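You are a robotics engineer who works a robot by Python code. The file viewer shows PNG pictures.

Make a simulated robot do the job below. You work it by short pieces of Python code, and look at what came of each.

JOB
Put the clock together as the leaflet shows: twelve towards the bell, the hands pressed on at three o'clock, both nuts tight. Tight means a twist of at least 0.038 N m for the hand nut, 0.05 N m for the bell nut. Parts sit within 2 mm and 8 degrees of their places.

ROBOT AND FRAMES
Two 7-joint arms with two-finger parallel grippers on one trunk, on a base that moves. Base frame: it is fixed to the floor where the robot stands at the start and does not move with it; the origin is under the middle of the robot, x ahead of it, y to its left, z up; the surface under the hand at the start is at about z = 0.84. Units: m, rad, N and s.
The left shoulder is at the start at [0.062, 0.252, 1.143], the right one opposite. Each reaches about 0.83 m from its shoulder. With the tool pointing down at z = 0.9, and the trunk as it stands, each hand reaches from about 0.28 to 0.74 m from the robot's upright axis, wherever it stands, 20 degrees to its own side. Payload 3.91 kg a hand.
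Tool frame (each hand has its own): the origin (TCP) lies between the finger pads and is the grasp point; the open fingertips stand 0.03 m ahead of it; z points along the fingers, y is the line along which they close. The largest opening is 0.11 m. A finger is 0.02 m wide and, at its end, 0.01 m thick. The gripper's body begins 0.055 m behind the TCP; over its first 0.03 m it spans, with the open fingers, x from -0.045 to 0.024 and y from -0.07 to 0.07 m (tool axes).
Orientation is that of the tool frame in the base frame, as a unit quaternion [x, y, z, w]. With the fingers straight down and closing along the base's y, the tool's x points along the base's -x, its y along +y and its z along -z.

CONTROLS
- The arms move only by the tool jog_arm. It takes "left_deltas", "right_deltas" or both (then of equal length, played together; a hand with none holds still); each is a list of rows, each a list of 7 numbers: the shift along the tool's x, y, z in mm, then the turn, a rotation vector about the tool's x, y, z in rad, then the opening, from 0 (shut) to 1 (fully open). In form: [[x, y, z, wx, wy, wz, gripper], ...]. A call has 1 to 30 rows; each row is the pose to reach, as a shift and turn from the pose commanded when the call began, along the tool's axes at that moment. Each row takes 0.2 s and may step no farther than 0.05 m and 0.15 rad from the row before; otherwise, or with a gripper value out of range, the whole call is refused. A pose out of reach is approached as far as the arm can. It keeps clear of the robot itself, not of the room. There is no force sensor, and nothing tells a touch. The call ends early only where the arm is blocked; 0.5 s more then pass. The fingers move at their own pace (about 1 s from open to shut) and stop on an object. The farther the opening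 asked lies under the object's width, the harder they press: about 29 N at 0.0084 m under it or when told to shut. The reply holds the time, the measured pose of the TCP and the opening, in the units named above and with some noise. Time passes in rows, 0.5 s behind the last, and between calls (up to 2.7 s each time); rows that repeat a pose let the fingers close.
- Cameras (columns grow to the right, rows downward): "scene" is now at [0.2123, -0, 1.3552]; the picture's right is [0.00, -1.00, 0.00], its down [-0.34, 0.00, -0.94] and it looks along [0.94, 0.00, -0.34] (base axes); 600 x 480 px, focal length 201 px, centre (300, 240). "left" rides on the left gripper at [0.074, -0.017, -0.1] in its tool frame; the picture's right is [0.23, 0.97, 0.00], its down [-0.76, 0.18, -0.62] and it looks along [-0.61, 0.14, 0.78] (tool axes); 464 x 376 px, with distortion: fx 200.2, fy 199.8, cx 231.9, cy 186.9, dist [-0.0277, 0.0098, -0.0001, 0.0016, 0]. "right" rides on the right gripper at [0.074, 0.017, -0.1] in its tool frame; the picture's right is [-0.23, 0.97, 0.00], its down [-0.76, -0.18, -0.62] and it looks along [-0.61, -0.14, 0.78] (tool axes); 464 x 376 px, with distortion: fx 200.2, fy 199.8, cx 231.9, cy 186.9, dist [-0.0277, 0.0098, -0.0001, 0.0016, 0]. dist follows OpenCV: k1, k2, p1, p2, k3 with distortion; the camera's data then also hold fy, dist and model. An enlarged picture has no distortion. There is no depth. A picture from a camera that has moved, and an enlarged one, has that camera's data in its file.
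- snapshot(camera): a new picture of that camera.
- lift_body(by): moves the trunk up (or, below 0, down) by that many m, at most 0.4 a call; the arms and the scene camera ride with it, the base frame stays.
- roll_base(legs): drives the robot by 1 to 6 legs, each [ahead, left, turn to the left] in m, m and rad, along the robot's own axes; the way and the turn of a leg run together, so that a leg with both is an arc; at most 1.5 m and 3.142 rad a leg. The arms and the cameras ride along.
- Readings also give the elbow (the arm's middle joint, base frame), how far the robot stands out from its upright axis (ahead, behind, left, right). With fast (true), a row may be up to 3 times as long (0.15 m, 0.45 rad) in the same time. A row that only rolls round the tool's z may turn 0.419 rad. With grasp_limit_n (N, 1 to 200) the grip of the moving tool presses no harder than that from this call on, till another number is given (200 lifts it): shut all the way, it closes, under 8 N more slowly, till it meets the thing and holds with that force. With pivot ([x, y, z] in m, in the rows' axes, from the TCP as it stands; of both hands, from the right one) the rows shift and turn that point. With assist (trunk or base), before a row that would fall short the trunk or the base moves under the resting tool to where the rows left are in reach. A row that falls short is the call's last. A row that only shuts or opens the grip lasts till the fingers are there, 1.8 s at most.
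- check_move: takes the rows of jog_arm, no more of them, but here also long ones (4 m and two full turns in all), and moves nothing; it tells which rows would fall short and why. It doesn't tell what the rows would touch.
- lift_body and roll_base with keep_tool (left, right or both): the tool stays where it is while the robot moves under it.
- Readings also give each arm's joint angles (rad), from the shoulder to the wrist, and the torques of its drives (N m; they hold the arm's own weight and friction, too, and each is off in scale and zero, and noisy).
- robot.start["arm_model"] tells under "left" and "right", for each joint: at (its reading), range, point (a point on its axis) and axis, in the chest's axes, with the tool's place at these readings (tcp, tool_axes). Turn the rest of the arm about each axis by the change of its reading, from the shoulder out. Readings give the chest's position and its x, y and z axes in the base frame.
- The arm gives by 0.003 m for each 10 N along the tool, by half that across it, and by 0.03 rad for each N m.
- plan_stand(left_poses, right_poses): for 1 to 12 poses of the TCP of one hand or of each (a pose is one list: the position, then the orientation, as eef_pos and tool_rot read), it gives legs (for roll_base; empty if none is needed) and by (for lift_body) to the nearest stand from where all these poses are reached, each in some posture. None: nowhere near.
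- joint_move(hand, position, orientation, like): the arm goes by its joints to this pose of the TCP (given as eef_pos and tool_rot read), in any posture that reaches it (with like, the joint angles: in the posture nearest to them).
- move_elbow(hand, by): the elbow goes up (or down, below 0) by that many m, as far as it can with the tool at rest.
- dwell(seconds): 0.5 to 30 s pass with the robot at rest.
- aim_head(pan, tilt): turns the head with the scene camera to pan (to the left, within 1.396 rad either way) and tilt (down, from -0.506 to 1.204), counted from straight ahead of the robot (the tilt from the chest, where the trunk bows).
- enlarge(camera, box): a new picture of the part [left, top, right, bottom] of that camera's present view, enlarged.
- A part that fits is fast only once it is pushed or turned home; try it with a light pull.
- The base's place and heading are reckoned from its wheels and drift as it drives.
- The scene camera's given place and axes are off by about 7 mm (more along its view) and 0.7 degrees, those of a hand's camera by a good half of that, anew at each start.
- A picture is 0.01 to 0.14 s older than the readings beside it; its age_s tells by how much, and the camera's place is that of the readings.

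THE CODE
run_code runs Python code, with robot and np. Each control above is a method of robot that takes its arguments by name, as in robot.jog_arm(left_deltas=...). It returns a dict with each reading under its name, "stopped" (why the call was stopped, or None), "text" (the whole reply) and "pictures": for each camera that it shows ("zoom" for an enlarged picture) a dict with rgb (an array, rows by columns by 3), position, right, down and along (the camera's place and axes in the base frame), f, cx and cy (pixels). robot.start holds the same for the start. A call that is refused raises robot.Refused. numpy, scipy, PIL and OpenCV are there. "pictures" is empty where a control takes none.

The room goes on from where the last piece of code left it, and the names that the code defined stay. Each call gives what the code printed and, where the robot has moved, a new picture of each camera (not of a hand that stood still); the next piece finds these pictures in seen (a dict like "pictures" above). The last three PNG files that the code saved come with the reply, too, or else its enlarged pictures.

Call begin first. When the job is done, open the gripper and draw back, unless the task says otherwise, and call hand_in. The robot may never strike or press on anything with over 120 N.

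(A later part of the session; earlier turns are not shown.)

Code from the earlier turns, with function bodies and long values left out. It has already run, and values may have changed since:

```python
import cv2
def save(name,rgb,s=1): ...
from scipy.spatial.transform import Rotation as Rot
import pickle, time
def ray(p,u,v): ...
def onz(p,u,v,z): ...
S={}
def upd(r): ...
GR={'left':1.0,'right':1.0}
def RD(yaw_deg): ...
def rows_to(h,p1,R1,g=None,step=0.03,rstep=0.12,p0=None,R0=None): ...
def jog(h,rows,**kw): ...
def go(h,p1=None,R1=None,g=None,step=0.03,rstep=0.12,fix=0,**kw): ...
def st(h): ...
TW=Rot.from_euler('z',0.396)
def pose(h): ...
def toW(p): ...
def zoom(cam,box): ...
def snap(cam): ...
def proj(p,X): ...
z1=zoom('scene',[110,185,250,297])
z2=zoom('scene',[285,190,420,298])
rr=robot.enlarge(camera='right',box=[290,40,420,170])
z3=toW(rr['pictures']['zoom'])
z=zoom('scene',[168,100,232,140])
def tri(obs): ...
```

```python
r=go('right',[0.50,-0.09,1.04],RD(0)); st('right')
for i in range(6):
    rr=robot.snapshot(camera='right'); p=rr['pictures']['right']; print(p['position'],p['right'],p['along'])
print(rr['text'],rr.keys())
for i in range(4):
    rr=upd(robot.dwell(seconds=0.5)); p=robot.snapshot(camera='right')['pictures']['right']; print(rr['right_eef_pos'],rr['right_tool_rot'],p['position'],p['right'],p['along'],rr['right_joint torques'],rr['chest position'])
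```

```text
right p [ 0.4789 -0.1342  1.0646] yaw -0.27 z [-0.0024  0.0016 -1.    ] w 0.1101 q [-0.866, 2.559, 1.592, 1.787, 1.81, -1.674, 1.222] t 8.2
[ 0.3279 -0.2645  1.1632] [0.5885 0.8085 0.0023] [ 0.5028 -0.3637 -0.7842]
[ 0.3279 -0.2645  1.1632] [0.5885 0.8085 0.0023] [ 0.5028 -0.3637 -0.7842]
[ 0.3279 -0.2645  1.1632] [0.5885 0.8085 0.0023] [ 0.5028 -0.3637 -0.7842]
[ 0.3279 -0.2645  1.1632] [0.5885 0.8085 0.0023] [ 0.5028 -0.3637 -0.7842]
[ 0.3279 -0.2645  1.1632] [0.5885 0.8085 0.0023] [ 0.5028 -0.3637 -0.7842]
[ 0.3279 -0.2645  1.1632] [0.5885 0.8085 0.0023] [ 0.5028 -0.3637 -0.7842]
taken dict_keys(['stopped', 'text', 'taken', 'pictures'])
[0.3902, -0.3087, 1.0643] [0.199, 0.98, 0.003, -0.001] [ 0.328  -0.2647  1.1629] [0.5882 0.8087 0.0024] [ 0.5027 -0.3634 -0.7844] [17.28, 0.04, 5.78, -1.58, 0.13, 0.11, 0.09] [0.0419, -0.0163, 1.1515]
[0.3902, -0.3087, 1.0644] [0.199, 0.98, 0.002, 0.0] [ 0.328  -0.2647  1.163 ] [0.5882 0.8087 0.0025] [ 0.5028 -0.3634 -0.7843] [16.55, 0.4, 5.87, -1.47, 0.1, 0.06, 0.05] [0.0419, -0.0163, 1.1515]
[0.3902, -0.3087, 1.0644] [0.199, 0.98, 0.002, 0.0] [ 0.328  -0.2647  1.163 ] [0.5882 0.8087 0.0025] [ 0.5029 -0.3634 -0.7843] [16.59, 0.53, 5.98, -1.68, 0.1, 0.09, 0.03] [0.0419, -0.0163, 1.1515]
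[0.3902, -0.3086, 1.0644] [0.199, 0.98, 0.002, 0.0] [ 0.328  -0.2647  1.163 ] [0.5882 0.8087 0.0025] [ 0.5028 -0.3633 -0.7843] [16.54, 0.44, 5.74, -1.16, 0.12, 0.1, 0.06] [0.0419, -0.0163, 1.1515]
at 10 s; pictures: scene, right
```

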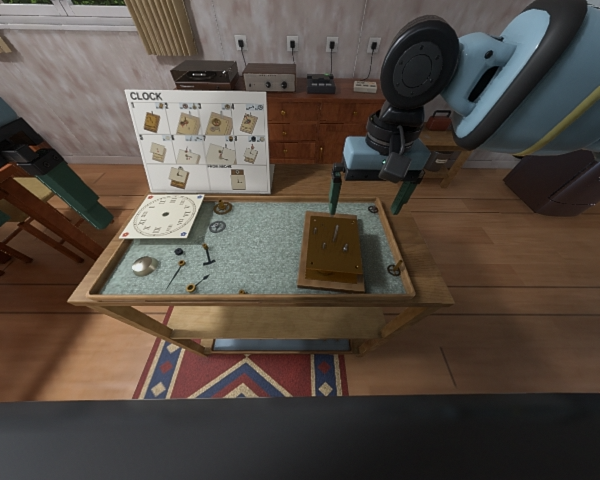

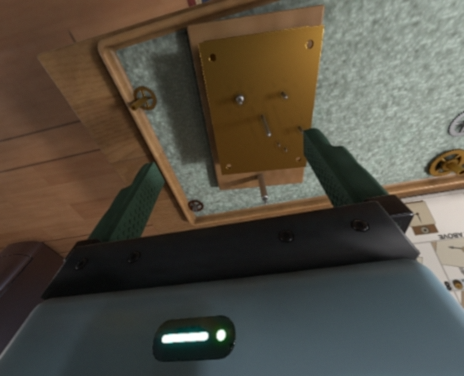

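```python
print(r['text'][-900:])
AM=robot.start['arm_model']
from scipy.optimize import least_squares
def chest():
    return TW.apply(np.array(S['chest position'])),TW*Rot.from_matrix(np.array(S['chest axes']).T)
def fk(h,q,ch=None):
    m=AM[h]; R=np.eye(3); t=np.zeros(3); pts=[];axs=[]
    for i in range(7):
        a=np.array(m['axis'][i]);a/=np.linalg.norm(a);c=np.array(m['point'][i])
        pts.append(R@c+t);axs.append(R@a)
        Ri=Rot.from_rotvec(a*(q[i]-m['at'][i])).as_matrix()
        t=R@(c-Ri@c)+t; R=R@Ri
    p=R@np.array(m['tcp'])+t; Rt=Rot.from_matrix(R@np.array(m['tool_axes']).T)
    cp,cR=ch or chest()
    return cp+cR.apply(p),cR*Rt,cp+cR.apply(np.array(pts)),cR.apply(np.array(axs))
for h in('left','right'):
    p,R,pts,ax=fk(h,S[h+'_joint angles']); p2,R2=pose(h); print(p-p2,(R.inv()*R2).as_rotvec(),pts[3],TW.apply(S[h+'_elbow']))
def ik(h,p,R,q0,elz=None,ch=None):
    rg=np.array(AM[h]['range']); ch=ch or chest()
    def f(q):
        pp,RR,pts,_=fk(h,q,ch)
        e=[*(pp-p)*10,*(RR*R.inv()).as_rotvec()*3]
        if elz is not None: e.append((pts[3][2]-elz)*1)
        return np.r_[e,0.003*(q-q0)]
    s=least_squares(f,np.clip(q0,rg[:,0]+1e-3,rg[:,1]-1e-3),bounds=(rg[:,0],rg[:,1]))
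    pp,RR,pts,_=fk(h,s.x,ch)
    return s.x,np.linalg.norm(pp-p)+0.1*(RR*R.inv()).magnitude(),np.min(np.minimum(s.x-rg[:,0],rg[:,1]-s.x)),pts[3]
rng=np.random.default_rng(0)
for h,P in(('right',[0.5,-0.09,0.96]),('left',[0.5,-0.09,0.96]),('left',[0.5,0.3,0.88])):
  rg=np.array(AM[h]['range'])
  for elz in(1.05,1.15,1.25,1.35):
    seen_=[]
    for i in range(8):
        q,e,mg,el=ik(h,np.array(P),RD(0),rng.uniform(rg[:,0],rg[:,1]),elz)
        if e<0.002 and abs(el[2]-elz)<0.02 and not any(np.linalg.norm(q-x)<0.3 for x in seen_):
            seen_.append(q); print(h,P,elz,q.round(2),'margin %.2f'%mg,el)
```

```text
]
left_joint torques: [10.38, -2.78, 6.04, -3.05, 0.0, 0.03, 0.03]
left_elbow: [0.4169, 0.3992, 1.2273]
right_eef_pos: [0.3901, -0.3085, 1.0646]
right_tool_rot: [0.199, 0.98, 0.001, -0.001]
right_gripper_width: 0.1101
right_joint angles: [-0.866, 2.559, 1.592, 1.787, 1.81, -1.674, 1.222]
right_joint torques: [16.17, 0.1, 5.87, -1.24, -0.03, 0.24, 0.03]
right_elbow: [0.1605, -0.5124, 1.2155]
right hand out of reach, approached as far as the arm can: row 8 (row 8: joint 2 at its end (1 is at the shoulder); short by 0.025 m and 0.0 rad)
right joints allow a turn about the tool's z of: [1.745, -4.189]
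trunk travel left (down, up): [-0.405, 0.109]
robot x, y, heading: [0.0016, 0.0001, -0.396]
stands out: [0.528, 0.289, 0.6, 0.473]
chest position: [0.0418, -0.0162, 1.1515]
chest axes: [[0.8266, -0.3471, -0.4431], [0.3872, 0.922, -0.0001], [0.4085, -0.1715, 0.8965]]
head pan, tilt: [0.0, 0.901]
[0.0015 0.001  0.    ] [ 0.0009 -0.0009 -0.0033] [0.2288 0.531  1.2263] [0.2307 0.5291 1.2273]
[ 0.0009  0.0018 -0.0004] [ 0.0017 -0.0022  0.0005] [ 0.3477 -0.4094  1.2148] [ 0.3457 -0.4108  1.2155]
right [0.5, -0.09, 0.96] 1.05 [ 1.69  0.38 -1.11  1.71  1.29 -1.93  1.2 ] margin 0.08 [ 0.3678 -0.3505  1.0502]
right [0.5, -0.09, 0.96] 1.05 [ 1.69  0.38 -1.11  1.71 -1.85  1.93 -1.94] margin 0.08 [ 0.3678 -0.3504  1.05  ]
right [0.5, -0.09, 0.96] 1.15 [ 2.05  0.46 -1.58  1.71  1.59 -1.57  1.25] margin 0.44 [ 0.3739 -0.3718  1.1499]
right [0.5, -0.09, 0.96] 1.25 [ 2.42  0.37 -2.06  1.71  1.9  -1.21  1.18] margin 0.51 [ 0.3636 -0.3483  1.2498]
right [0.5, -0.09, 0.96] 1.25 [ 2.42  0.37 -2.06  1.71 -1.24  1.21 -1.96] margin 0.51 [ 0.3636 -0.3483  1.2499]
right [0.5, -0.09, 0.96] 1.35 [ 2.75  0.07 -2.57  1.71  2.48 -0.81  0.85] margin 0.00 [ 0.3289 -0.2582  1.3443]
left [0.5, -0.09, 0.96] 1.05 [ 1.7  -0.16 -1.07  1.24  1.04 -1.95  1.21] margin 0.06 [0.3743 0.1736 1.0501]
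left [0.5, -0.09, 0.96] 1.05 [ 1.7  -0.16 -1.07  1.24 -2.1   1.95 -1.93] margin 0.06 [0.3744 0.1736 1.0502]
left [0.5, -0.09, 0.96] 1.15 [ 2.05 -0.07 -1.58  1.24 -1.55  1.57 -1.83] margin 0.33 [0.393  0.1995 1.15  ]
left [0.5, -0.09, 0.96] 1.15 [ 2.05 -0.07 -1.58  1.24  1.6  -1.57  1.31] margin 0.33 [0.393  0.1995 1.15  ]
left [0.5, -0.09, 0.96] 1.25 [ 2.41 -0.17 -2.1   1.24  2.16 -1.19  1.19] margin 0.23 [0.3689 0.171  1.2498]
left [0.5, -0.09, 0.96] 1.25 [ 2.41 -0.17 -2.1   1.24 -0.98  1.19 -1.95] margin 0.23 [0.3688 0.1708 1.2501]
left [0.5, 0.3, 0.88] 1.05 [ 1.55  0.92 -1.14  1.8   1.3  -1.66  0.81] margin 0.34 [0.2669 0.5013 1.0498]
left [0.5, 0.3, 0.88] 1.15 [-1.03  2.2   1.25  1.8   1.56 -1.31  0.86] margin 0.12 [0.2832 0.5045 1.1503]
left [0.5, 0.3, 0.88] 1.15 [ 2.11  0.94 -1.89  1.8  -1.59  1.31 -2.28] margin 0.67 [0.2832 0.5046 1.1501]
left [0.5, 0.3, 0.88] 1.15 [-1.03  2.2   1.25  1.8  -1.58  1.31 -2.28] margin 0.12 [0.2832 0.5046 1.1502]
left [0.5, 0.3, 0.88] 1.25 [-0.6   2.43  0.6   1.8  -1.26  0.92 -2.35] margin 0.14 [0.3049 0.4573 1.2502]
left [0.5, 0.3, 0.88] 1.25 [ 2.54  0.71 -2.54  1.8   1.88 -0.92  0.79] margin 0.03 [0.3047 0.4578 1.2497]
left [0.5, 0.3, 0.88] 1.25 [ 2.54  0.71 -2.54  1.8  -1.27  0.92 -2.35] margin 0.03 [0.3048 0.4577 1.2497]
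at 10 s; pictures: none, as the robot has not moved
```

```python
def jog(h,rows,**kw):
    r=upd(robot.jog_arm(**{h+'_deltas':rows},**kw)); GR[h]=rows[-1][6]
    for l in r['text'].split('\n'):
        if any(w in l for w in('out of reach','short','block','stop','touch','back')): print('!!',l); r['stopped']=r['stopped'] or l
    if r['stopped']: print('STOPPED',r['stopped'])
    return r
def jmove(h,p,R,like=None):
    kw={} if like is None else dict(like=[float(x) for x in like])
    r=upd(robot.joint_move(hand=h,position=[float(x) for x in TW.inv().apply(p)],orientation=[float(x) for x in (TW.inv()*R).as_quat()],**kw))
    if r['stopped']: print('STOPPED',r['stopped'])
    return r
r=go('right',[0.45,-0.27,1.14],RD(0)); st('right')
q,e,mg,el=ik('right',np.array([0.47,-0.25,1.13]),RD(0),np.array([2.2,0.6,-1.58,1.71,1.59,-1.57,1.25]),1.28); print(q,e,mg,el)
r=jmove('right',[0.47,-0.25,1.13],RD(0),q); st('right'); print(r['text'][-500:])
```

```text
right p [ 0.4501 -0.2689  1.14  ] yaw 0.43 z [ 0.0024 -0.0016 -1.    ] w 0.1101 q [-0.565, 2.224, 1.454, 1.862, 1.977, -1.777, 0.96] t 12.0
[ 2.6721  0.8301 -1.8693  1.8022  2.0228 -1.659   0.926 ] 3.4756269662758917e-07 0.2949732848940676 [ 0.2652 -0.4775  1.2799]
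right p [ 0.4701 -0.25    1.1292] yaw 0.20 z [ 0.  0. -1.] w 0.1101 q [-0.539, 2.302, 1.358, 1.803, 1.988, -1.696, 0.944] t 19.7
0, 0.0]
right_gripper_width: 0.1101
right_joint angles: [-0.539, 2.302, 1.358, 1.803, 1.988, -1.696, 0.944]
right_joint torques: [14.59, 3.24, 5.1, -2.39, 0.0, 0.0, 0.1]
right_elbow: [0.0597, -0.5497, 1.267]
trunk travel left (down, up): [-0.405, 0.109]
robot x, y, heading: [0.0016, 0.0001, -0.396]
stands out: [0.522, 0.289, 0.6, 0.553]
chest position: [0.0408, -0.0172, 1.1511]
chest axes: [[0.8266, -0.347, -0.443], [0.3871, 0.922, 0.0001], [0.4084, -0.1716, 0.8965]]
head pan, tilt: [0.0, 0.901]
at 20 s; pictures: scene, right
```

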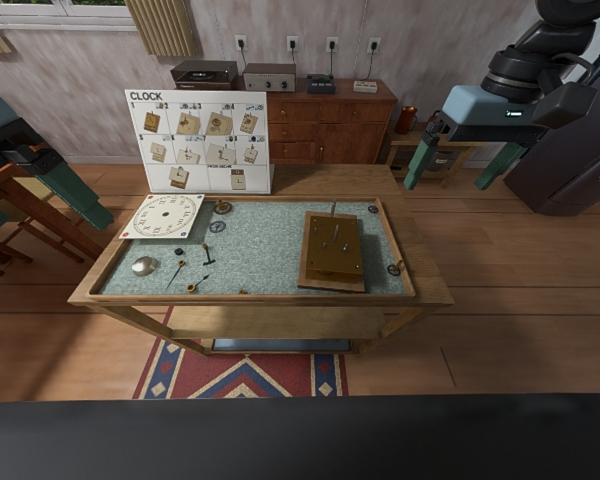

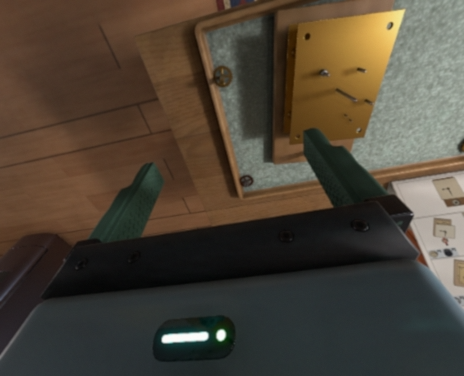

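```python
print(r['text'][:100])
P=np.array([0.34,-0.5,1.08])
for elz in (1.10,1.15,1.2):
    for q0 in ([2.2,1.3,-1.58,1.71,1.59,-1.57,1.25],S['right_joint angles']):
        print(elz,ik('right',P,RD(0),np.array(q0),elz))
r=go('right',P,RD(0)); st('right')
```

```text
time_s: 19.7
left_eef_pos: [0.4393, 0.1192, 1.1595]
left_tool_rot: [0.196, 0.981, -0.001, 0.0]
left_
1.1 (array([ 2.9671,  1.6397, -2.0528,  2.0126,  1.7222, -2.0034,  0.4199]), np.float64(0.0003963227974612745), np.float64(4.440892098500626e-16), array([ 0.0747, -0.586 ,  1.1368]))
1.1 (array([-0.1137,  1.4997,  1.0306,  2.0124,  1.7195, -2.0071,  0.4208]), np.float64(0.0004347589966474389), np.float64(2.353672812205332e-14), array([ 0.0754, -0.586 ,  1.1356]))
1.15 (array([ 2.2538,  1.6313, -1.3736,  2.0116,  1.7464, -1.9554,  0.4116]), np.float64(5.20120294147096e-07), np.float64(0.05170567815525828), array([ 0.069 , -0.5862,  1.1499]))
1.15 (array([-0.8688,  1.5103,  1.7497,  2.0116,  1.7458, -1.9565,  0.4118]), np.float64(1.4711195484257011e-06), np.float64(0.05062917155217961), array([ 0.0691, -0.5862,  1.1496]))
1.2 (array([ 1.1368,  1.7604, -0.3849,  2.0116,  1.8376, -1.7755,  0.3694]), np.float64(3.061899554266973e-06), np.float64(0.23163774834935258), array([ 0.0505, -0.5811,  1.1999]))
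1.2 (array([-1.1519,  1.5044,  2.019 ,  2.0117,  1.7558, -1.9368,  0.4079]), np.float64(4.371734163225498e-05), np.float64(2.220446049250313e-16), array([ 0.0668, -0.586 ,  1.155 ]))
right p [ 0.339  -0.4992  1.0807] yaw -0.16 z [ 0.0039  0.0008 -1.    ] w 0.1101 q [-0.358, 1.504, 1.272, 2.016, 1.733, -1.995, 0.424] t 22.3
at 22 s; pictures: scene, right
```

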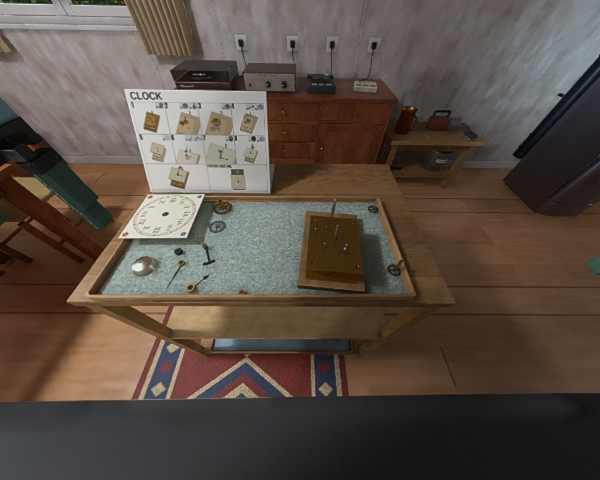

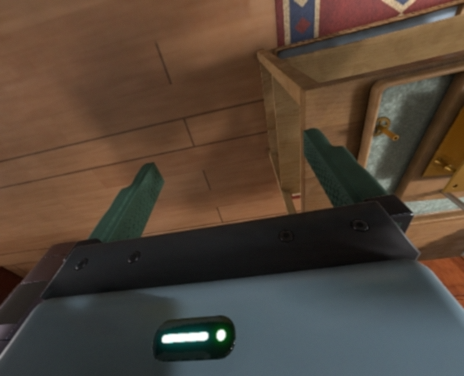

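```python
P=np.array([0.37,-0.47,1.07])
q,e,mg,el=ik('right',P,RD(0),np.array([2.2,1.3,-1.4,1.9,1.7,-1.9,.5]),1.17); print(q,e,mg,el)
r=jmove('right',P,RD(0),q); st('right')
```

```text
[ 2.9671  1.5262 -2.154   2.0092  1.7592 -1.8721  0.4983] 7.290894019023337e-05 4.440892098500626e-16 [ 0.0998 -0.5836  1.1636]
right p [ 0.3687 -0.4707  1.0698] yaw 0.32 z [ 0.0012  0.0043 -1.    ] w 0.1101 q [1.768, 1.527, -0.939, 2.007, 1.728, -1.909, 0.501] t 29.9
at 30 s; pictures: scene, right
```

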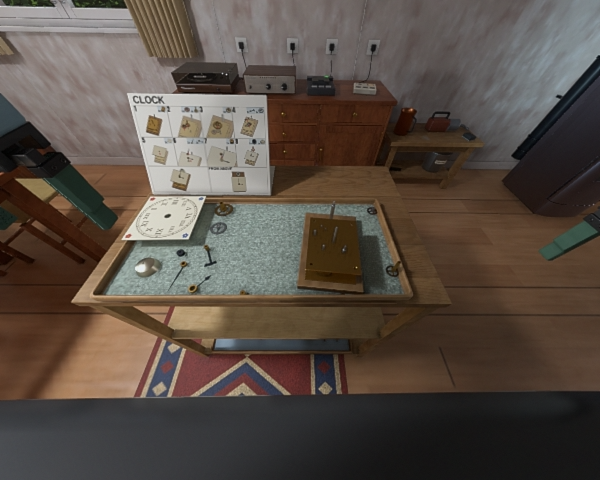

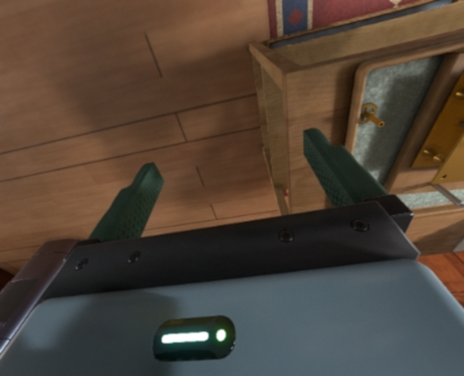

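```python
print(S['chest position'],S['chest axes'],S['trunk travel left (down, up)'])
CAL={'right':[],'left':[]}
def rec(h):
    upd(robot.dwell(seconds=0.5))
    d=dict(full=snap(h),zoom=zoom(h,[120,20,340,198]),pose=pose(h),q=S[h+'_joint angles'],ch=chest())
    CAL[h].append(d); return d
def RT(yaw,tx=0,ty=0):
    return RD(yaw)*Rot.from_euler('xy',[tx,ty],degrees=True)
r=go('right',[0.48,-0.2,1.06],RD(0)); st('right')
poses=[([0.50,-0.09,1.04],RT(0)),([0.56,-0.09,1.02],RT(0)),([0.52,-0.05,1.02],RT(40)),([0.52,0.05,1.02],RT(70)),([0.52,0.06,1.02],RT(30,0,15)),([0.53,0.08,0.95],RT(20)),([0.50,0.1,0.92],RT(45)),([0.5,0.1,0.93],RT(0)),([0.5,0.1,0.96],RT(-30)),([0.5,0.08,1.03],RT(-30)),([0.5,-0.04,1.03],RT(-45)),([0.5,-0.09,1.02],RT(-20,12,0))]
for p,R in poses:
    r=go('right',p,R); st('right')
    if r['stopped']: break
    rec('right')
save('a.png',np.vstack([np.hstack([cv2.resize(d['zoom']['rgb'],(400,324)) for d in CAL['right'][i:i+3]]) for i in range(0,len(CAL['right'])//3*3,3)]))
```

```text
[0.0403, -0.018, 1.152] [[0.8283, -0.3478, -0.4393], [0.3872, 0.922, -0.0001], [0.405, -0.17, 0.8983]] [-0.406, 0.109]
right p [ 0.4814 -0.2006  1.0577] yaw -0.27 z [-0.0051 -0.0051 -1.    ] w 0.1101 q [2.162, 0.74, -1.407, 1.834, 1.731, -1.794, 1.122] t 32.5
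right p [ 0.4997 -0.0893  1.0417] yaw -0.16 z [ 0.0039  0.0008 -1.    ] w 0.1101 q [2.128, 0.435, -1.419, 1.665, 1.672, -1.749, 1.248] t 33.7
right p [ 0.5623 -0.0899  1.0206] yaw 0.09 z [-0.0043  0.0012 -1.    ] w 0.1101 q [2.093, 0.351, -1.447, 1.395, 1.604, -1.723, 1.047] t 35.3
right p [ 0.5189 -0.0487  1.0197] yaw 40.18 z [ 0.  0. -1.] w 0.1101 q [2.091, 0.307, -1.45, 1.524, 1.623, -1.712, 0.522] t 37.5
right p [0.5199 0.0494 1.0197] yaw 69.97 z [ 0.0086 -0.0055 -0.9999] w 0.1101 q [2.091, 0.021, -1.442, 1.271, 1.581, -1.716, 0.03] t 39.4
right p [0.5203 0.0603 1.0199] yaw 29.99 z [-0.2275 -0.1303 -0.965 ] w 0.1101 q [2.133, -0.178, -1.538, 0.859, 1.778, -1.878, 0.543] t 41.7
right p [0.5287 0.0783 0.9497] yaw 19.82 z [-0.0007  0.0019 -1.    ] w 0.1101 q [2.042, -0.082, -1.611, 1.124, 1.602, -1.541, 0.857] t 43.1
right p [0.5009 0.1013 0.9202] yaw 44.84 z [-0.0011  0.0017 -1.    ] w 0.1101 q [2.007, -0.113, -1.648, 1.183, 1.581, -1.492, 0.513] t 45.0
right p [0.501  0.1    0.9277] yaw -0.27 z [ 0.  0. -1.] w 0.1101 q [2.014, -0.11, -1.628, 1.19, 1.578, -1.513, 1.304] t 47.3
right p [0.4993 0.0995 0.9608] yaw -30.03 z [ 0.0001  0.002  -1.    ] w 0.1101 q [2.061, -0.103, -1.595, 1.203, 1.613, -1.555, 1.826] t 49.2
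right p [0.4978 0.0817 1.0288] yaw -29.77 z [ 0.0002  0.004  -1.    ] w 0.1101 q [2.162, -0.047, -1.527, 1.253, 1.689, -1.648, 1.827] t 50.7
right p [ 0.4991 -0.0419  1.0313] yaw -45.14 z [ 0.  0. -1.] w 0.1101 q [2.192, 0.309, -1.541, 1.583, 1.726, -1.648, 2.068] t 52.6
right p [ 0.5013 -0.089   1.0205] yaw -20.02 z [-0.0711 -0.1928 -0.9787] w 0.1101 q [2.197, 0.325, -1.621, 1.55, 1.733, -1.787, 1.569] t 54.8
at 55 s; pictures: scene, right, a.png
```

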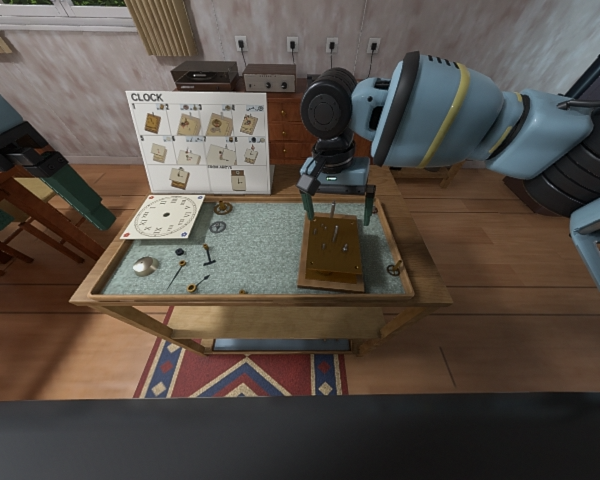

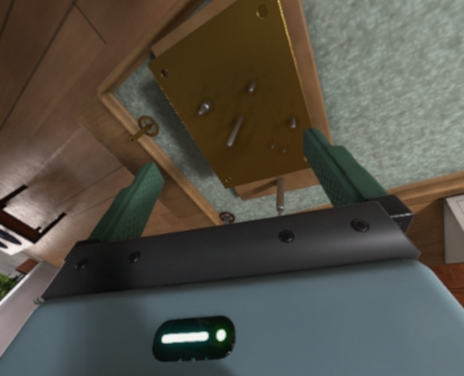

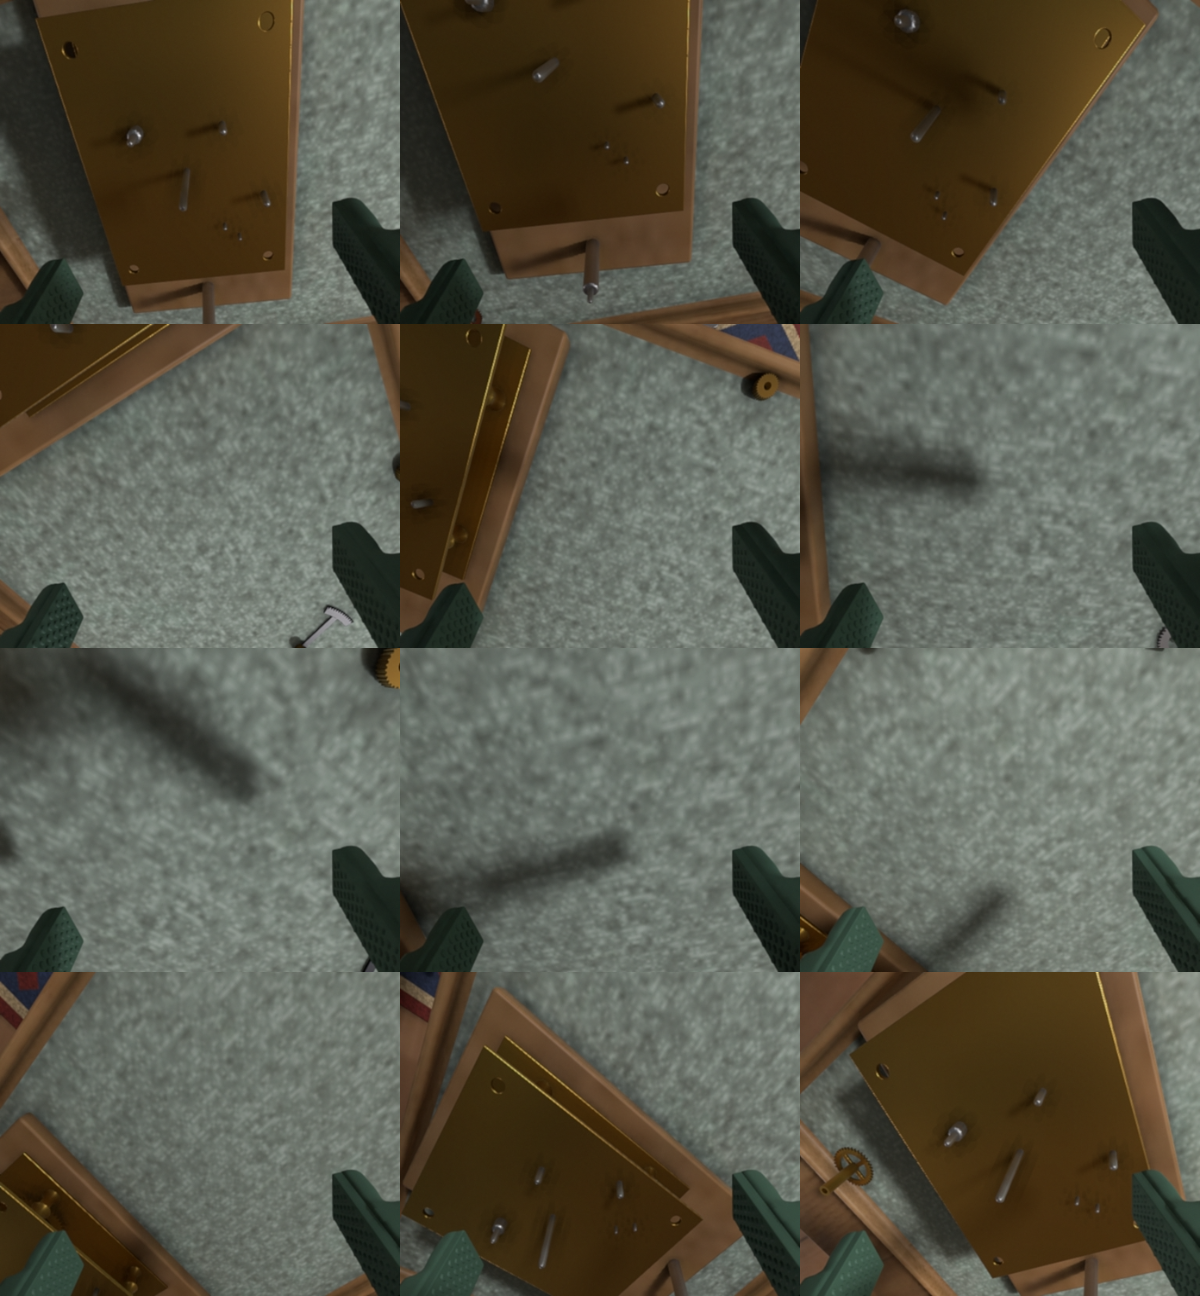

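```python
r=go('right',[0.48,-0.28,1.06],RD(0)); st('right')
poses=[([0.50,0.28,1.05],RT(0)),([0.52,0.3,0.98],RT(0)),([0.60,0.3,1.0],RT(-20)),([0.52,0.2,1.02],RT(-45)),([0.52,0.1,1.02],RT(-75)),([0.52,0.1,1.02],RT(-30,0,15)),([0.53,0.1,0.95],RT(-20)),([0.50,0.12,0.92],RT(-45)),([0.5,0.12,0.93],RT(0)),([0.5,0.12,0.96],RT(30)),([0.5,0.1,1.03],RT(45)),([0.5,0.0,1.03],RT(0)),([0.5,-0.07,1.02],RT(-20,-10,0)),([0.5,-0.07,1.02],RT(-50,0,0)),([0.5,0.1,1.03],RT(0,12,0))]
for p,R in poses:
    r=go('left',p,R); st('left')
    if r['stopped']: break
    rec('left')
save('a.png',np.vstack([np.hstack([cv2.resize(d['zoom']['rgb'],(400,324)) for d in CAL['left'][i:i+3]]) for i in range(0,len(CAL['left'])//3*3,3)]))
r=go('left',[0.48,0.3,1.06],RD(0))
```

```text
right p [ 0.4804 -0.2791  1.0594] yaw -0.04 z [-0.0039 -0.0008 -1.    ] w 0.1101 q [2.194, 0.944, -1.485, 1.857, 1.737, -1.759, 0.932] t 57.3
left p [0.4989 0.2814 1.0487] yaw 0.09 z [-0.002  -0.0004 -1.    ] w 0.1099 q [2.168, 0.915, -1.511, 1.785, 1.705, -1.726, 0.887] t 59.0
left p [0.5221 0.2998 0.9809] yaw 0.09 z [ 0.0004 -0.002  -1.    ] w 0.1099 q [2.04, 0.925, -1.546, 1.719, 1.593, -1.611, 0.798] t 60.6
left p [0.599  0.2993 0.9981] yaw -20.27 z [-0.0061  0.0039 -1.    ] w 0.1099 q [2.087, 0.723, -1.553, 1.325, 1.607, -1.649, 0.251] t 62.1
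left p [0.5205 0.2008 1.0208] yaw -45.14 z [ 0.0043  0.0012 -1.    ] w 0.1099 q [2.126, 0.703, -1.539, 1.714, 1.66, -1.658, 0.229] t 64.1
left p [0.5194 0.0997 1.0204] yaw -75.18 z [-0.0027  0.008  -1.    ] w 0.1099 q [2.122, 0.447, -1.525, 1.607, 1.667, -1.663, -0.143] t 66.1
left p [0.5201 0.1001 1.0191] yaw -29.67 z [-0.2271  0.121  -0.9663] w 0.1099 q [2.192, 0.316, -1.658, 1.365, 1.874, -1.791, 0.541] t 68.4
left p [0.5304 0.1006 0.9491] yaw -20.23 z [ 0.002  0.002 -1.   ] w 0.1099 q [2.075, 0.436, -1.696, 1.58, 1.625, -1.471, 0.785] t 70.6
left p [0.4988 0.1178 0.921 ] yaw -44.47 z [-0.0082 -0.0005 -1.    ] w 0.1099 q [2.07, 0.524, -1.735, 1.735, 1.595, -1.429, 0.431] t 72.9
left p [0.4991 0.1212 0.9309] yaw -0.04 z [ 0.0012  0.0043 -1.    ] w 0.1099 q [2.073, 0.534, -1.723, 1.744, 1.595, -1.443, 1.203] t 75.3
left p [0.5018 0.121  0.9598] yaw 30.03 z [ 0.0054  0.0027 -1.    ] w 0.1099 q [2.119, 0.531, -1.7, 1.742, 1.639, -1.48, 1.73] t 77.1
left p [0.4989 0.1001 1.0289] yaw 45.29 z [ 0.0061 -0.0055 -1.    ] w 0.1099 q [2.251, 0.482, -1.66, 1.705, 1.772, -1.555, 2.005] t 78.8
left p [ 0.5011 -0.001   1.0306] yaw 0.09 z [-0.0031  0.0055 -1.    ] w 0.1099 q [2.19, 0.194, -1.587, 1.485, 1.738, -1.609, 1.299] t 81.2
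left p [ 0.4996 -0.0712  1.0201] yaw -20.28 z [ 0.0565  0.1587 -0.9857] w 0.1099 q [2.194, -0.096, -1.641, 1.23, 1.676, -1.691, 0.962] t 82.9
left p [ 0.4984 -0.0682  1.0195] yaw -50.23 z [ 0.0087  0.002  -1.    ] w 0.1099 q [2.14, -0.005, -1.566, 1.3, 1.684, -1.609, 0.435] t 84.7
left p [0.5011 0.101  1.0301] yaw 0.30 z [-0.002  -0.2094 -0.9778] w 0.1099 q [2.112, 0.581, -1.51, 1.738, 1.758, -1.478, 1.173] t 87.3
at 90 s; pictures: scene, right, left, a.png
```

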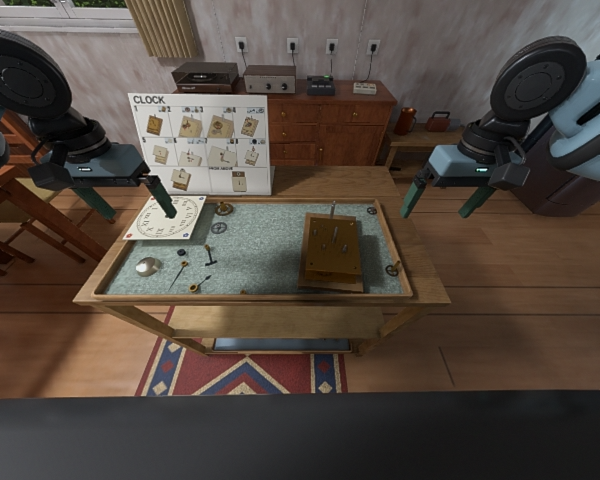

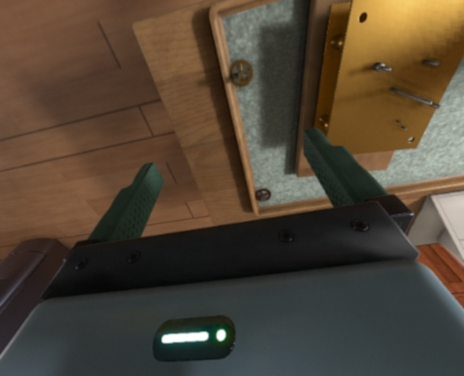

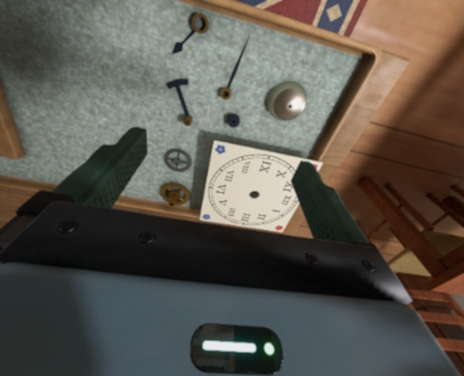

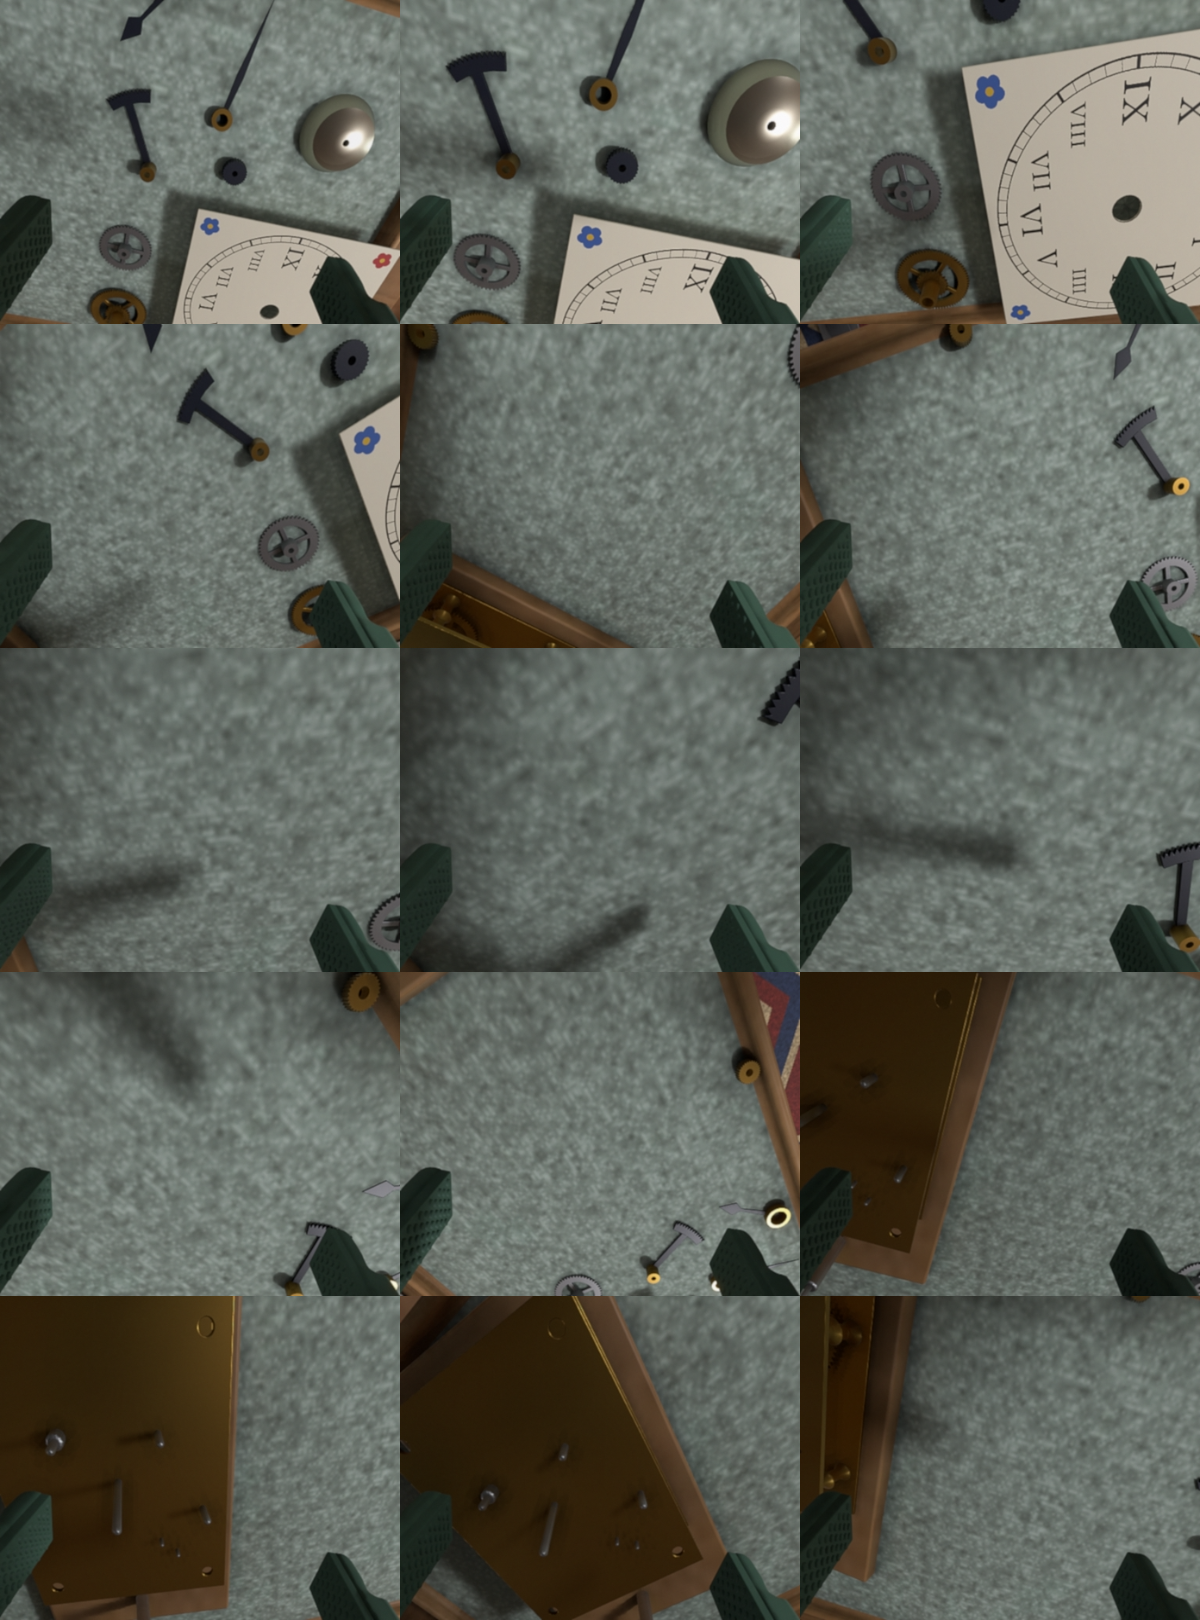

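```python
def camR(p):
    M=np.stack([p['right'],p['down'],p['along']],1); U,_,Vt=np.linalg.svd(M); return U@Vt
def corr(p,c):
    R=camR(p); q=dict(p); q['position']=p['position']+R@c[:3]; R2=R@Rot.from_rotvec(c[3:6]).as_matrix()
    q['right'],q['down'],q['along']=R2.T; return q
X0,Y0,RES=0.37,-0.27,0.0005
GX,GY=np.meshgrid(X0+np.arange(720)*RES,Y0+np.arange(1460)*RES,indexing='ij')
def ortho(p,z0):
    P=np.stack([GX.ravel(),GY.ravel(),np.full(GX.size,z0)],1)
    dep=(P-p['position'])@p['along']
    uv=proj(p,P); uv[dep<0.03]=-100; uv=uv.reshape(*GX.shape,2).astype(np.float32)
    im=cv2.remap(p['rgb'].astype(np.float32),uv[...,0]-0.5,uv[...,1]-0.5,cv2.INTER_LINEAR,borderValue=0)
    b=cv2.GaussianBlur(im,(0,0),1.5); r_,g_,b_=b[...,0],b[...,1],b[...,2]
    m=(g_>45)&(g_>r_*1.0)&(g_<r_*1.3)&(b_>0.82*g_)
    m=cv2.erode(m.astype(np.uint8),np.ones((5,5)))
    g=np.log(im.mean(2)+5); hp=cv2.GaussianBlur(g,(0,0),1.5)-cv2.GaussianBlur(g,(0,0),7)
    return hp,m
def match(A,B,srch=24,hw=20,stp=30,thr=0.6):
    (a,ma),(b,mb)=A,B; out=[]
    for i in range(hw+srch,a.shape[0]-hw-srch,stp):
        for j in range(hw+srch,a.shape[1]-hw-srch,stp):
            if not(ma[i,j] and mb[i,j]): continue
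            if ma[i-hw:i+hw+1,j-hw:j+hw+1].mean()<0.99 or mb[i-hw:i+hw+1,j-hw:j+hw+1].mean()<0.99: continue
            c=cv2.matchTemplate(b[i-hw-srch:i+hw+srch+1,j-hw-srch:j+hw+srch+1],a[i-hw:i+hw+1,j-hw:j+hw+1],cv2.TM_CCOEFF_NORMED)
            k,l=np.unravel_index(c.argmax(),c.shape)
            if c[k,l]<thr or min(k,l)==0 or max(k,l)==2*srch: continue
            dk=0.5*(c[k-1,l]-c[k+1,l])/(c[k-1,l]-2*c[k,l]+c[k+1,l]); dl=0.5*(c[k,l-1]-c[k,l+1])/(c[k,l-1]-2*c[k,l]+c[k,l+1])
            out.append((i,j,i+k+dk-srch,j+l+dl-srch))
    return np.array(out)
def camrays(p,P):
    c=(P-p['position'])@camR(p); return c/c[:,2:]
views=[(h,d['zoom']) for h in('right','left') for d in CAL[h]]
CC={'right':np.zeros(6),'left':np.zeros(6),'scene':np.zeros(6)}; ZT=0.84
def gather(srch):
    cv=[corr(p,CC[h]) for h,p in views]; O=[ortho(p,ZT) for p in cv]; M=[]
    for i in range(len(cv)):
        for j in range(i+1,len(cv)):
            m=match(O[i],O[j],srch)
            if len(m)<4: continue
            Pa=np.c_[X0+m[:,0]*RES,Y0+m[:,1]*RES,np.full(len(m),ZT)];Pb=np.c_[X0+m[:,2]*RES,Y0+m[:,3]*RES,np.full(len(m),ZT)]
            M.append((i,j,camrays(cv[i],Pa),camrays(cv[j],Pb)))
    return M
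def hit(p,c,z):
    d=c@np.stack([p['right'],p['down'],p['along']]); return p['position']+d*((z-p['position'][2])/d[:,2])[:,None]
def resid(x,M):
    cc={'right':x[:6],'left':x[6:12]}; cv=[corr(p,cc[h]) for h,p in views]
    return np.concatenate([(hit(cv[i],a,x[12])-hit(cv[j],b,x[12]))[:,:2].ravel() for i,j,a,b in M])*1000
t=time.time()
for it in range(2):
    M=gather(24 if it==0 else 10); x0=np.r_[CC['right'],CC['left'],ZT]
    s=least_squares(resid,x0,args=(M,),loss='soft_l1',f_scale=0.4,x_scale=0.001)
    CC['right'],CC['left'],ZT=s.x[:6],s.x[6:12],s.x[12]
    print(len(M),len(s.fun)//2,np.median(abs(resid(x0,M))),np.median(abs(s.fun)),np.percentile(abs(s.fun),90),CC,ZT,time.time()-t)
```

```text
276 19107 2.6815497800707493 0.6275932292846876 1.6195081266643598 {'right': array([ 0.0046,  0.0023, -0.0038,  0.003 , -0.0029, -0.0035]), 'left': array([0.0042, 0.0005, 0.0006, 0.0013, 0.0013, 0.0068]), 'scene': array([0., 0., 0., 0., 0., 0.])} 0.8473988747914106 16.150511503219604
274 18266 0.6224110312758393 0.6191490533630495 1.6098626656635668 {'right': array([ 0.0046,  0.0023, -0.0038,  0.003 , -0.0028, -0.0037]), 'left': array([0.0042, 0.0005, 0.0006, 0.0014, 0.0014, 0.0069]), 'scene': array([0., 0., 0., 0., 0., 0.])} 0.8474243016031416 33.721333026885986
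at 90 s; pictures: none, as the robot has not moved
```

```python
rs=np.random.default_rng(0)
M2=[]
for i,j,a,b in M:
    k=rs.permutation(len(a))[:25]; M2.append((i,j,a[k],b[k]))
I=np.concatenate([[i]*len(a) for i,j,a,b in M2]);J=np.concatenate([[j]*len(a) for i,j,a,b in M2]);A=np.vstack([m[2] for m in M2]);B=np.vstack([m[3] for m in M2])
NV=len(views); VR=np.array([camR(p) for h,p in views]); VP=np.array([p['position'] for h,p in views]); VH=np.array([h=='left' for h,p in views]).astype(int)
def camsx(x):
    cc=x[:12].reshape(2,6)[VH]; d=x[13:].reshape(NV,6)
    P=VP+np.einsum('nij,nj->ni',VR,cc[:,:3])+d[:,:3]
    R=Rot.from_rotvec(d[:,3:]).as_matrix()@VR@Rot.from_rotvec(cc[:,3:]).as_matrix()
    return P,R
def res2(x):
    P,R=camsx(x)
    def H(I,A):
        d=np.einsum('nij,nj->ni',R[I],A); return (P[I]+d*((x[12]-P[I,2])/d[:,2])[:,None])[:,:2]
    d=x[13:].reshape(NV,6)
    return np.r_[(H(I,A)-H(J,B)).ravel()/0.0002,(d/np.r_[[0.0007]*3,[0.002]*3]).ravel()]
x0=np.r_[CC['right'],CC['left'],ZT,np.zeros(NV*6)]
s=least_squares(res2,x0,loss='soft_l1',f_scale=2,x_scale=0.001,max_nfev=25)
print(np.median(abs(s.fun[:-NV*6]))*0.2,s.x[:13])
d=s.x[13:].reshape(NV,6)
allc=CAL['right']+CAL['left']
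for i in range(NV): print(views[i][0],allc[i]['pose'][0].round(3),(d[i]*1000).round(2),allc[i]['ch'][0])
```

```text
0.027912503434257552 [ 0.0039  0.0006 -0.002  -0.0001  0.0002  0.0008  0.0036  0.0011  0.0016  0.0047  0.0017  0.0089  0.8479]
right [ 0.5   -0.09   1.042] [-0.65  0.73  0.03  0.82  0.06 -0.33] [0.0459 0.0017 1.1485]
right [ 0.562 -0.09   1.02 ] [-0.25  0.68 -0.85  0.1   1.45 -0.21] [0.0458 0.0017 1.1487]
right [ 0.519 -0.049  1.02 ] [ 0.22  0.8   1.07 -0.01  0.78  0.99] [0.0446 0.     1.1505]
right [0.52  0.049 1.02 ] [ 0.78  0.28 -0.19 -0.23  0.03 -0.54] [ 0.0446 -0.0001  1.1505]
right [0.52 0.06 1.02] [ 0.72 -0.23 -0.69  0.54  0.19  0.41] [ 0.0441 -0.0001  1.1522]
right [0.528 0.078 0.95 ] [-0.17 -0.85  0.26  0.93 -0.76  0.06] [ 0.0425 -0.0005  1.1531]
right [0.501 0.101 0.921] [ 0.97 -0.29  1.31 -0.72 -0.55 -0.04] [ 0.0446 -0.0006  1.1519]
right [0.501 0.1   0.928] [ 0.27  1.05 -0.28 -0.33 -2.42 -0.72] [ 0.0445 -0.0007  1.1521]
right [0.501 0.1   0.961] [ 0.66 -0.16  0.75 -0.25 -0.26  0.89] [0.0432 0.0004 1.1521]
right [0.498 0.082 1.029] [-1.01 -0.24 -0.53  0.19  0.65  0.92] [ 0.0428 -0.0001  1.1537]
right [ 0.499 -0.042  1.031] [-0.5   1.61 -0.66 -0.28  1.03 -1.63] [0.0441 0.0015 1.1502]
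right [ 0.501 -0.089  1.02 ] [ 0.  0. -0. -0.  0. -0.] [0.0438 0.0001 1.1543]
left [0.499 0.281 1.049] [ 0.45 -1.09 -1.52 -0.46 -1.78  1.34] [ 0.0412 -0.      1.1583]
left [0.522 0.3   0.981] [-0.13 -0.53  0.08  0.42  0.85  0.13] [ 0.0412 -0.      1.1583]
left [0.599 0.299 0.998] [-0.78 -0.89  1.05 -2.23  2.94 -0.53] [ 0.0427 -0.      1.1561]
left [0.521 0.201 1.021] [ 0.67 -0.34  0.22 -0.47 -0.15 -1.09] [0.0424 0.001  1.1587]
left [0.519 0.1   1.02 ] [-0.32 -0.88 -0.04 -0.07  1.52 -0.92] [ 0.0425 -0.0008  1.1556]
left [0.52  0.1   1.019] [ 0.62  0.65 -0.64  0.74 -1.4   0.61] [0.0437 0.001  1.1547]
left [0.53  0.101 0.949] [ 0.24  0.17  0.1   1.91  0.95 -1.55] [ 0.0423 -0.0002  1.1612]
left [0.499 0.118 0.921] [-1.13 -0.25 -0.12  1.42 -1.19  0.54] [0.0437 0.0006 1.1553]
left [0.499 0.121 0.931] [ 0.57  0.35 -0.34  0.09 -0.26 -0.23] [ 0.043  -0.0004  1.1572]
left [0.502 0.121 0.96 ] [-0.89 -0.89  1.59  3.16 -1.01  0.44] [0.0434 0.0001 1.1572]
left [0.499 0.1   1.029] [-1.47 -0.29 -0.5   1.71  0.4  -0.41] [0.0424 0.0007 1.1572]
left [ 0.501 -0.001  1.03 ] [-0.16  1.12  0.2  -0.67  0.14  0.29] [0.0431 0.0007 1.1576]
left [ 0.5   -0.071  1.02 ] [ 0.36  0.78 -0.32 -0.96 -0.11 -0.19] [ 0.0426 -0.0004  1.161 ]
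left [ 0.499 -0.068  1.02 ] [ 1.69 -0.39 -0.01  0.47  2.82  1.46] [0.0422 0.0004 1.1593]
left [0.501 0.101 1.03 ] [-0.89 -0.29  0.6  -0.02  0.18 -0.26] [0.0423 0.0005 1.1589]
at 90 s; pictures: none, as the robot has not moved
```

```python
CC['right'],CC['left'],ZT=s.x[:6].copy(),s.x[6:12].copy(),s.x[12]
Pv,Rv=camsx(s.x)
def setcam(p,P,R):
    q=dict(p);q['position']=np.array(P);q['right'],q['down'],q['along']=np.array(R).T;return q
for i,c in enumerate(allc):
    c['z2']=setcam(c['zoom'],Pv[i],Rv[i]); c['f2']=setcam(c['full'],Pv[i],Rv[i])
for i in (3,4,9,15,22):
    m=match(ortho(allc[i]['z2'],ZT),ortho(allc[i]['f2'],ZT),6)
    Pa=np.c_[X0+m[:,0]*RES,Y0+m[:,1]*RES,np.full(len(m),ZT)];Pb=np.c_[X0+m[:,2]*RES,Y0+m[:,3]*RES,np.full(len(m),ZT)]
    d=proj(allc[i]['f2'],Pb)-proj(allc[i]['f2'],Pa); print(len(m),np.median(d,0),d.std(0))
print({k:v for k,v in allc[0]['zoom'].items() if k!='rgb'},allc[0]['zoom']['rgb'].shape)
```

```text
209 [0.0546 0.125 ] [0.0509 0.0663]
145 [0.0504 0.1159] [0.0414 0.047 ]
187 [0.0438 0.1232] [0.0475 0.0543]
174 [0.0403 0.1291] [0.0557 0.0612]
214 [0.0446 0.1182] [0.0553 0.0798]
{'position': array([ 0.4269, -0.0736,  1.1403]), 'right': array([0.2309, 0.9729, 0.0049]), 'down': array([ 0.7588, -0.1832,  0.6251]), 'along': array([ 0.609 , -0.1405, -0.7805]), 'f': 414.7, 'cx': 237.0, 'cy': 355.1, 'age_s': 0.067} (380, 464, 3)
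at 90 s; pictures: none, as the robot has not moved
```

```python
def fixfull(p):
    q=dict(p)
    if q.get('dist') is not None and not q.get('_fx'): q['cx']+=0.047;q['cy']+=0.122;q['_fx']=True
    return q
MAPs=np.zeros(GX.shape,np.float32);MAPw=np.zeros(GX.shape,np.float32)
def addmap(p):
    global MAPs,MAPw
    hp,m=ortho(p,ZT); m=cv2.erode(m,np.ones((9,9)))
    dist=np.sqrt((GX-p['position'][0])**2+(GY-p['position'][1])**2+(ZT-p['position'][2])**2)
    res=dist/p['f']*dist/(p['position'][2]-ZT)
    w=(m/np.maximum(res,0.0006)**3*1e-9).astype(np.float32); MAPs+=hp*w;MAPw+=w
for c in allc:
    if np.any(s.x[13:].reshape(NV,6)[allc.index(c) if False else [id(x) for x in allc].index(id(c))]**2>1e-12):
        addmap(c['z2']); addmap(fixfull(c['f2']))
def getmap(): return (MAPs/np.maximum(MAPw,1e-6)).astype(np.float32),(MAPw>0.02).astype(np.uint8)
MAP=getmap()
save('a.png',np.clip(128+MAP[0][::-1,::-1]*900,0,255)*MAP[1][::-1,::-1],0.8)
def locate(ps,srch=12,verbose=True):
    # ps: pictures sharing one (already mount-corrected) camera pose -> returns P,R
    P0,R0=ps[0]['position'],camR(ps[0]); P,R=P0,R0
    for it in range(2):
        Ws=[];Cs=[];Sg=[]
        for p in ps:
            q=setcam(fixfull(p),P,R); m=match(MAP,ortho(q,ZT),srch if it==0 else 4,hw=16,stp=22,thr=0.55)
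            if len(m)==0: continue
            Ws.append(np.c_[X0+m[:,0]*RES,Y0+m[:,1]*RES,np.full(len(m),ZT)]); Cs.append(camrays(q,np.c_[X0+m[:,2]*RES,Y0+m[:,3]*RES,np.full(len(m),ZT)])); Sg.append(np.full(len(m),0.12/min(p['f'],450)))
        if not Ws: print('locate failed'); return P0,R0
        Wp=np.vstack(Ws);C=np.vstack(Cs);sg=np.concatenate(Sg)
        def f(x):
            RR=Rot.from_rotvec(x[3:]).as_matrix()@R0; c=(Wp-P0-x[:3])@RR
            return np.r_[((c[:,:2]/c[:,2:]-C[:,:2])/sg[:,None]).ravel(),x/np.r_[[0.001]*3,[0.002]*3]]
        so=least_squares(f,np.zeros(6),loss='soft_l1',x_scale=0.001)
        P=P0+so.x[:3];R=Rot.from_rotvec(so.x[3:]).as_matrix()@R0
    if verbose: print('  loc n=%d res=%.2f corr'%(len(Wp),np.median(abs(so.fun))),(so.x*1000).round(2))
    return P,R
t=time.time()
for i in (0,2,4,11,24):
    h=views[i][0]; P,R=locate([corr(allc[i]['full'],CC[h])]); print(i,((P-Pv[i])*1000).round(2),(Rot.from_matrix(R@Rv[i].T).as_rotvec()*1000).round(2),time.time()-t)
```

```text
loc n=408 res=0.45 corr [-0.33  0.89  0.05  0.14  0.91 -0.39]
0 [0.32 0.16 0.02] [-0.69  0.85 -0.07] 0.9132645130157471
  loc n=497 res=0.53 corr [ 0.24  0.99  1.13 -0.61  1.09  0.59]
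2 [0.02 0.19 0.06] [-0.6   0.32 -0.4 ] 1.9098398685455322
  loc n=515 res=0.45 corr [ 0.69 -0.13 -0.86  0.28  0.09  0.07]
4 [-0.04  0.09 -0.16] [-0.26 -0.1  -0.34] 3.2438395023345947
  loc n=219 res=0.58 corr [-0.19  1.09  1.19  0.71  1.82 -0.7 ]
11 [-0.19  1.09  1.19] [ 0.71  1.82 -0.7 ] 3.959045171737671
  loc n=536 res=0.50 corr [ 0.63  0.76 -0.47 -0.84  0.49 -0.06]
24 [ 0.27 -0.01 -0.15] [0.13 0.6  0.13] 4.992522954940796
at 90 s; pictures: a.png
```

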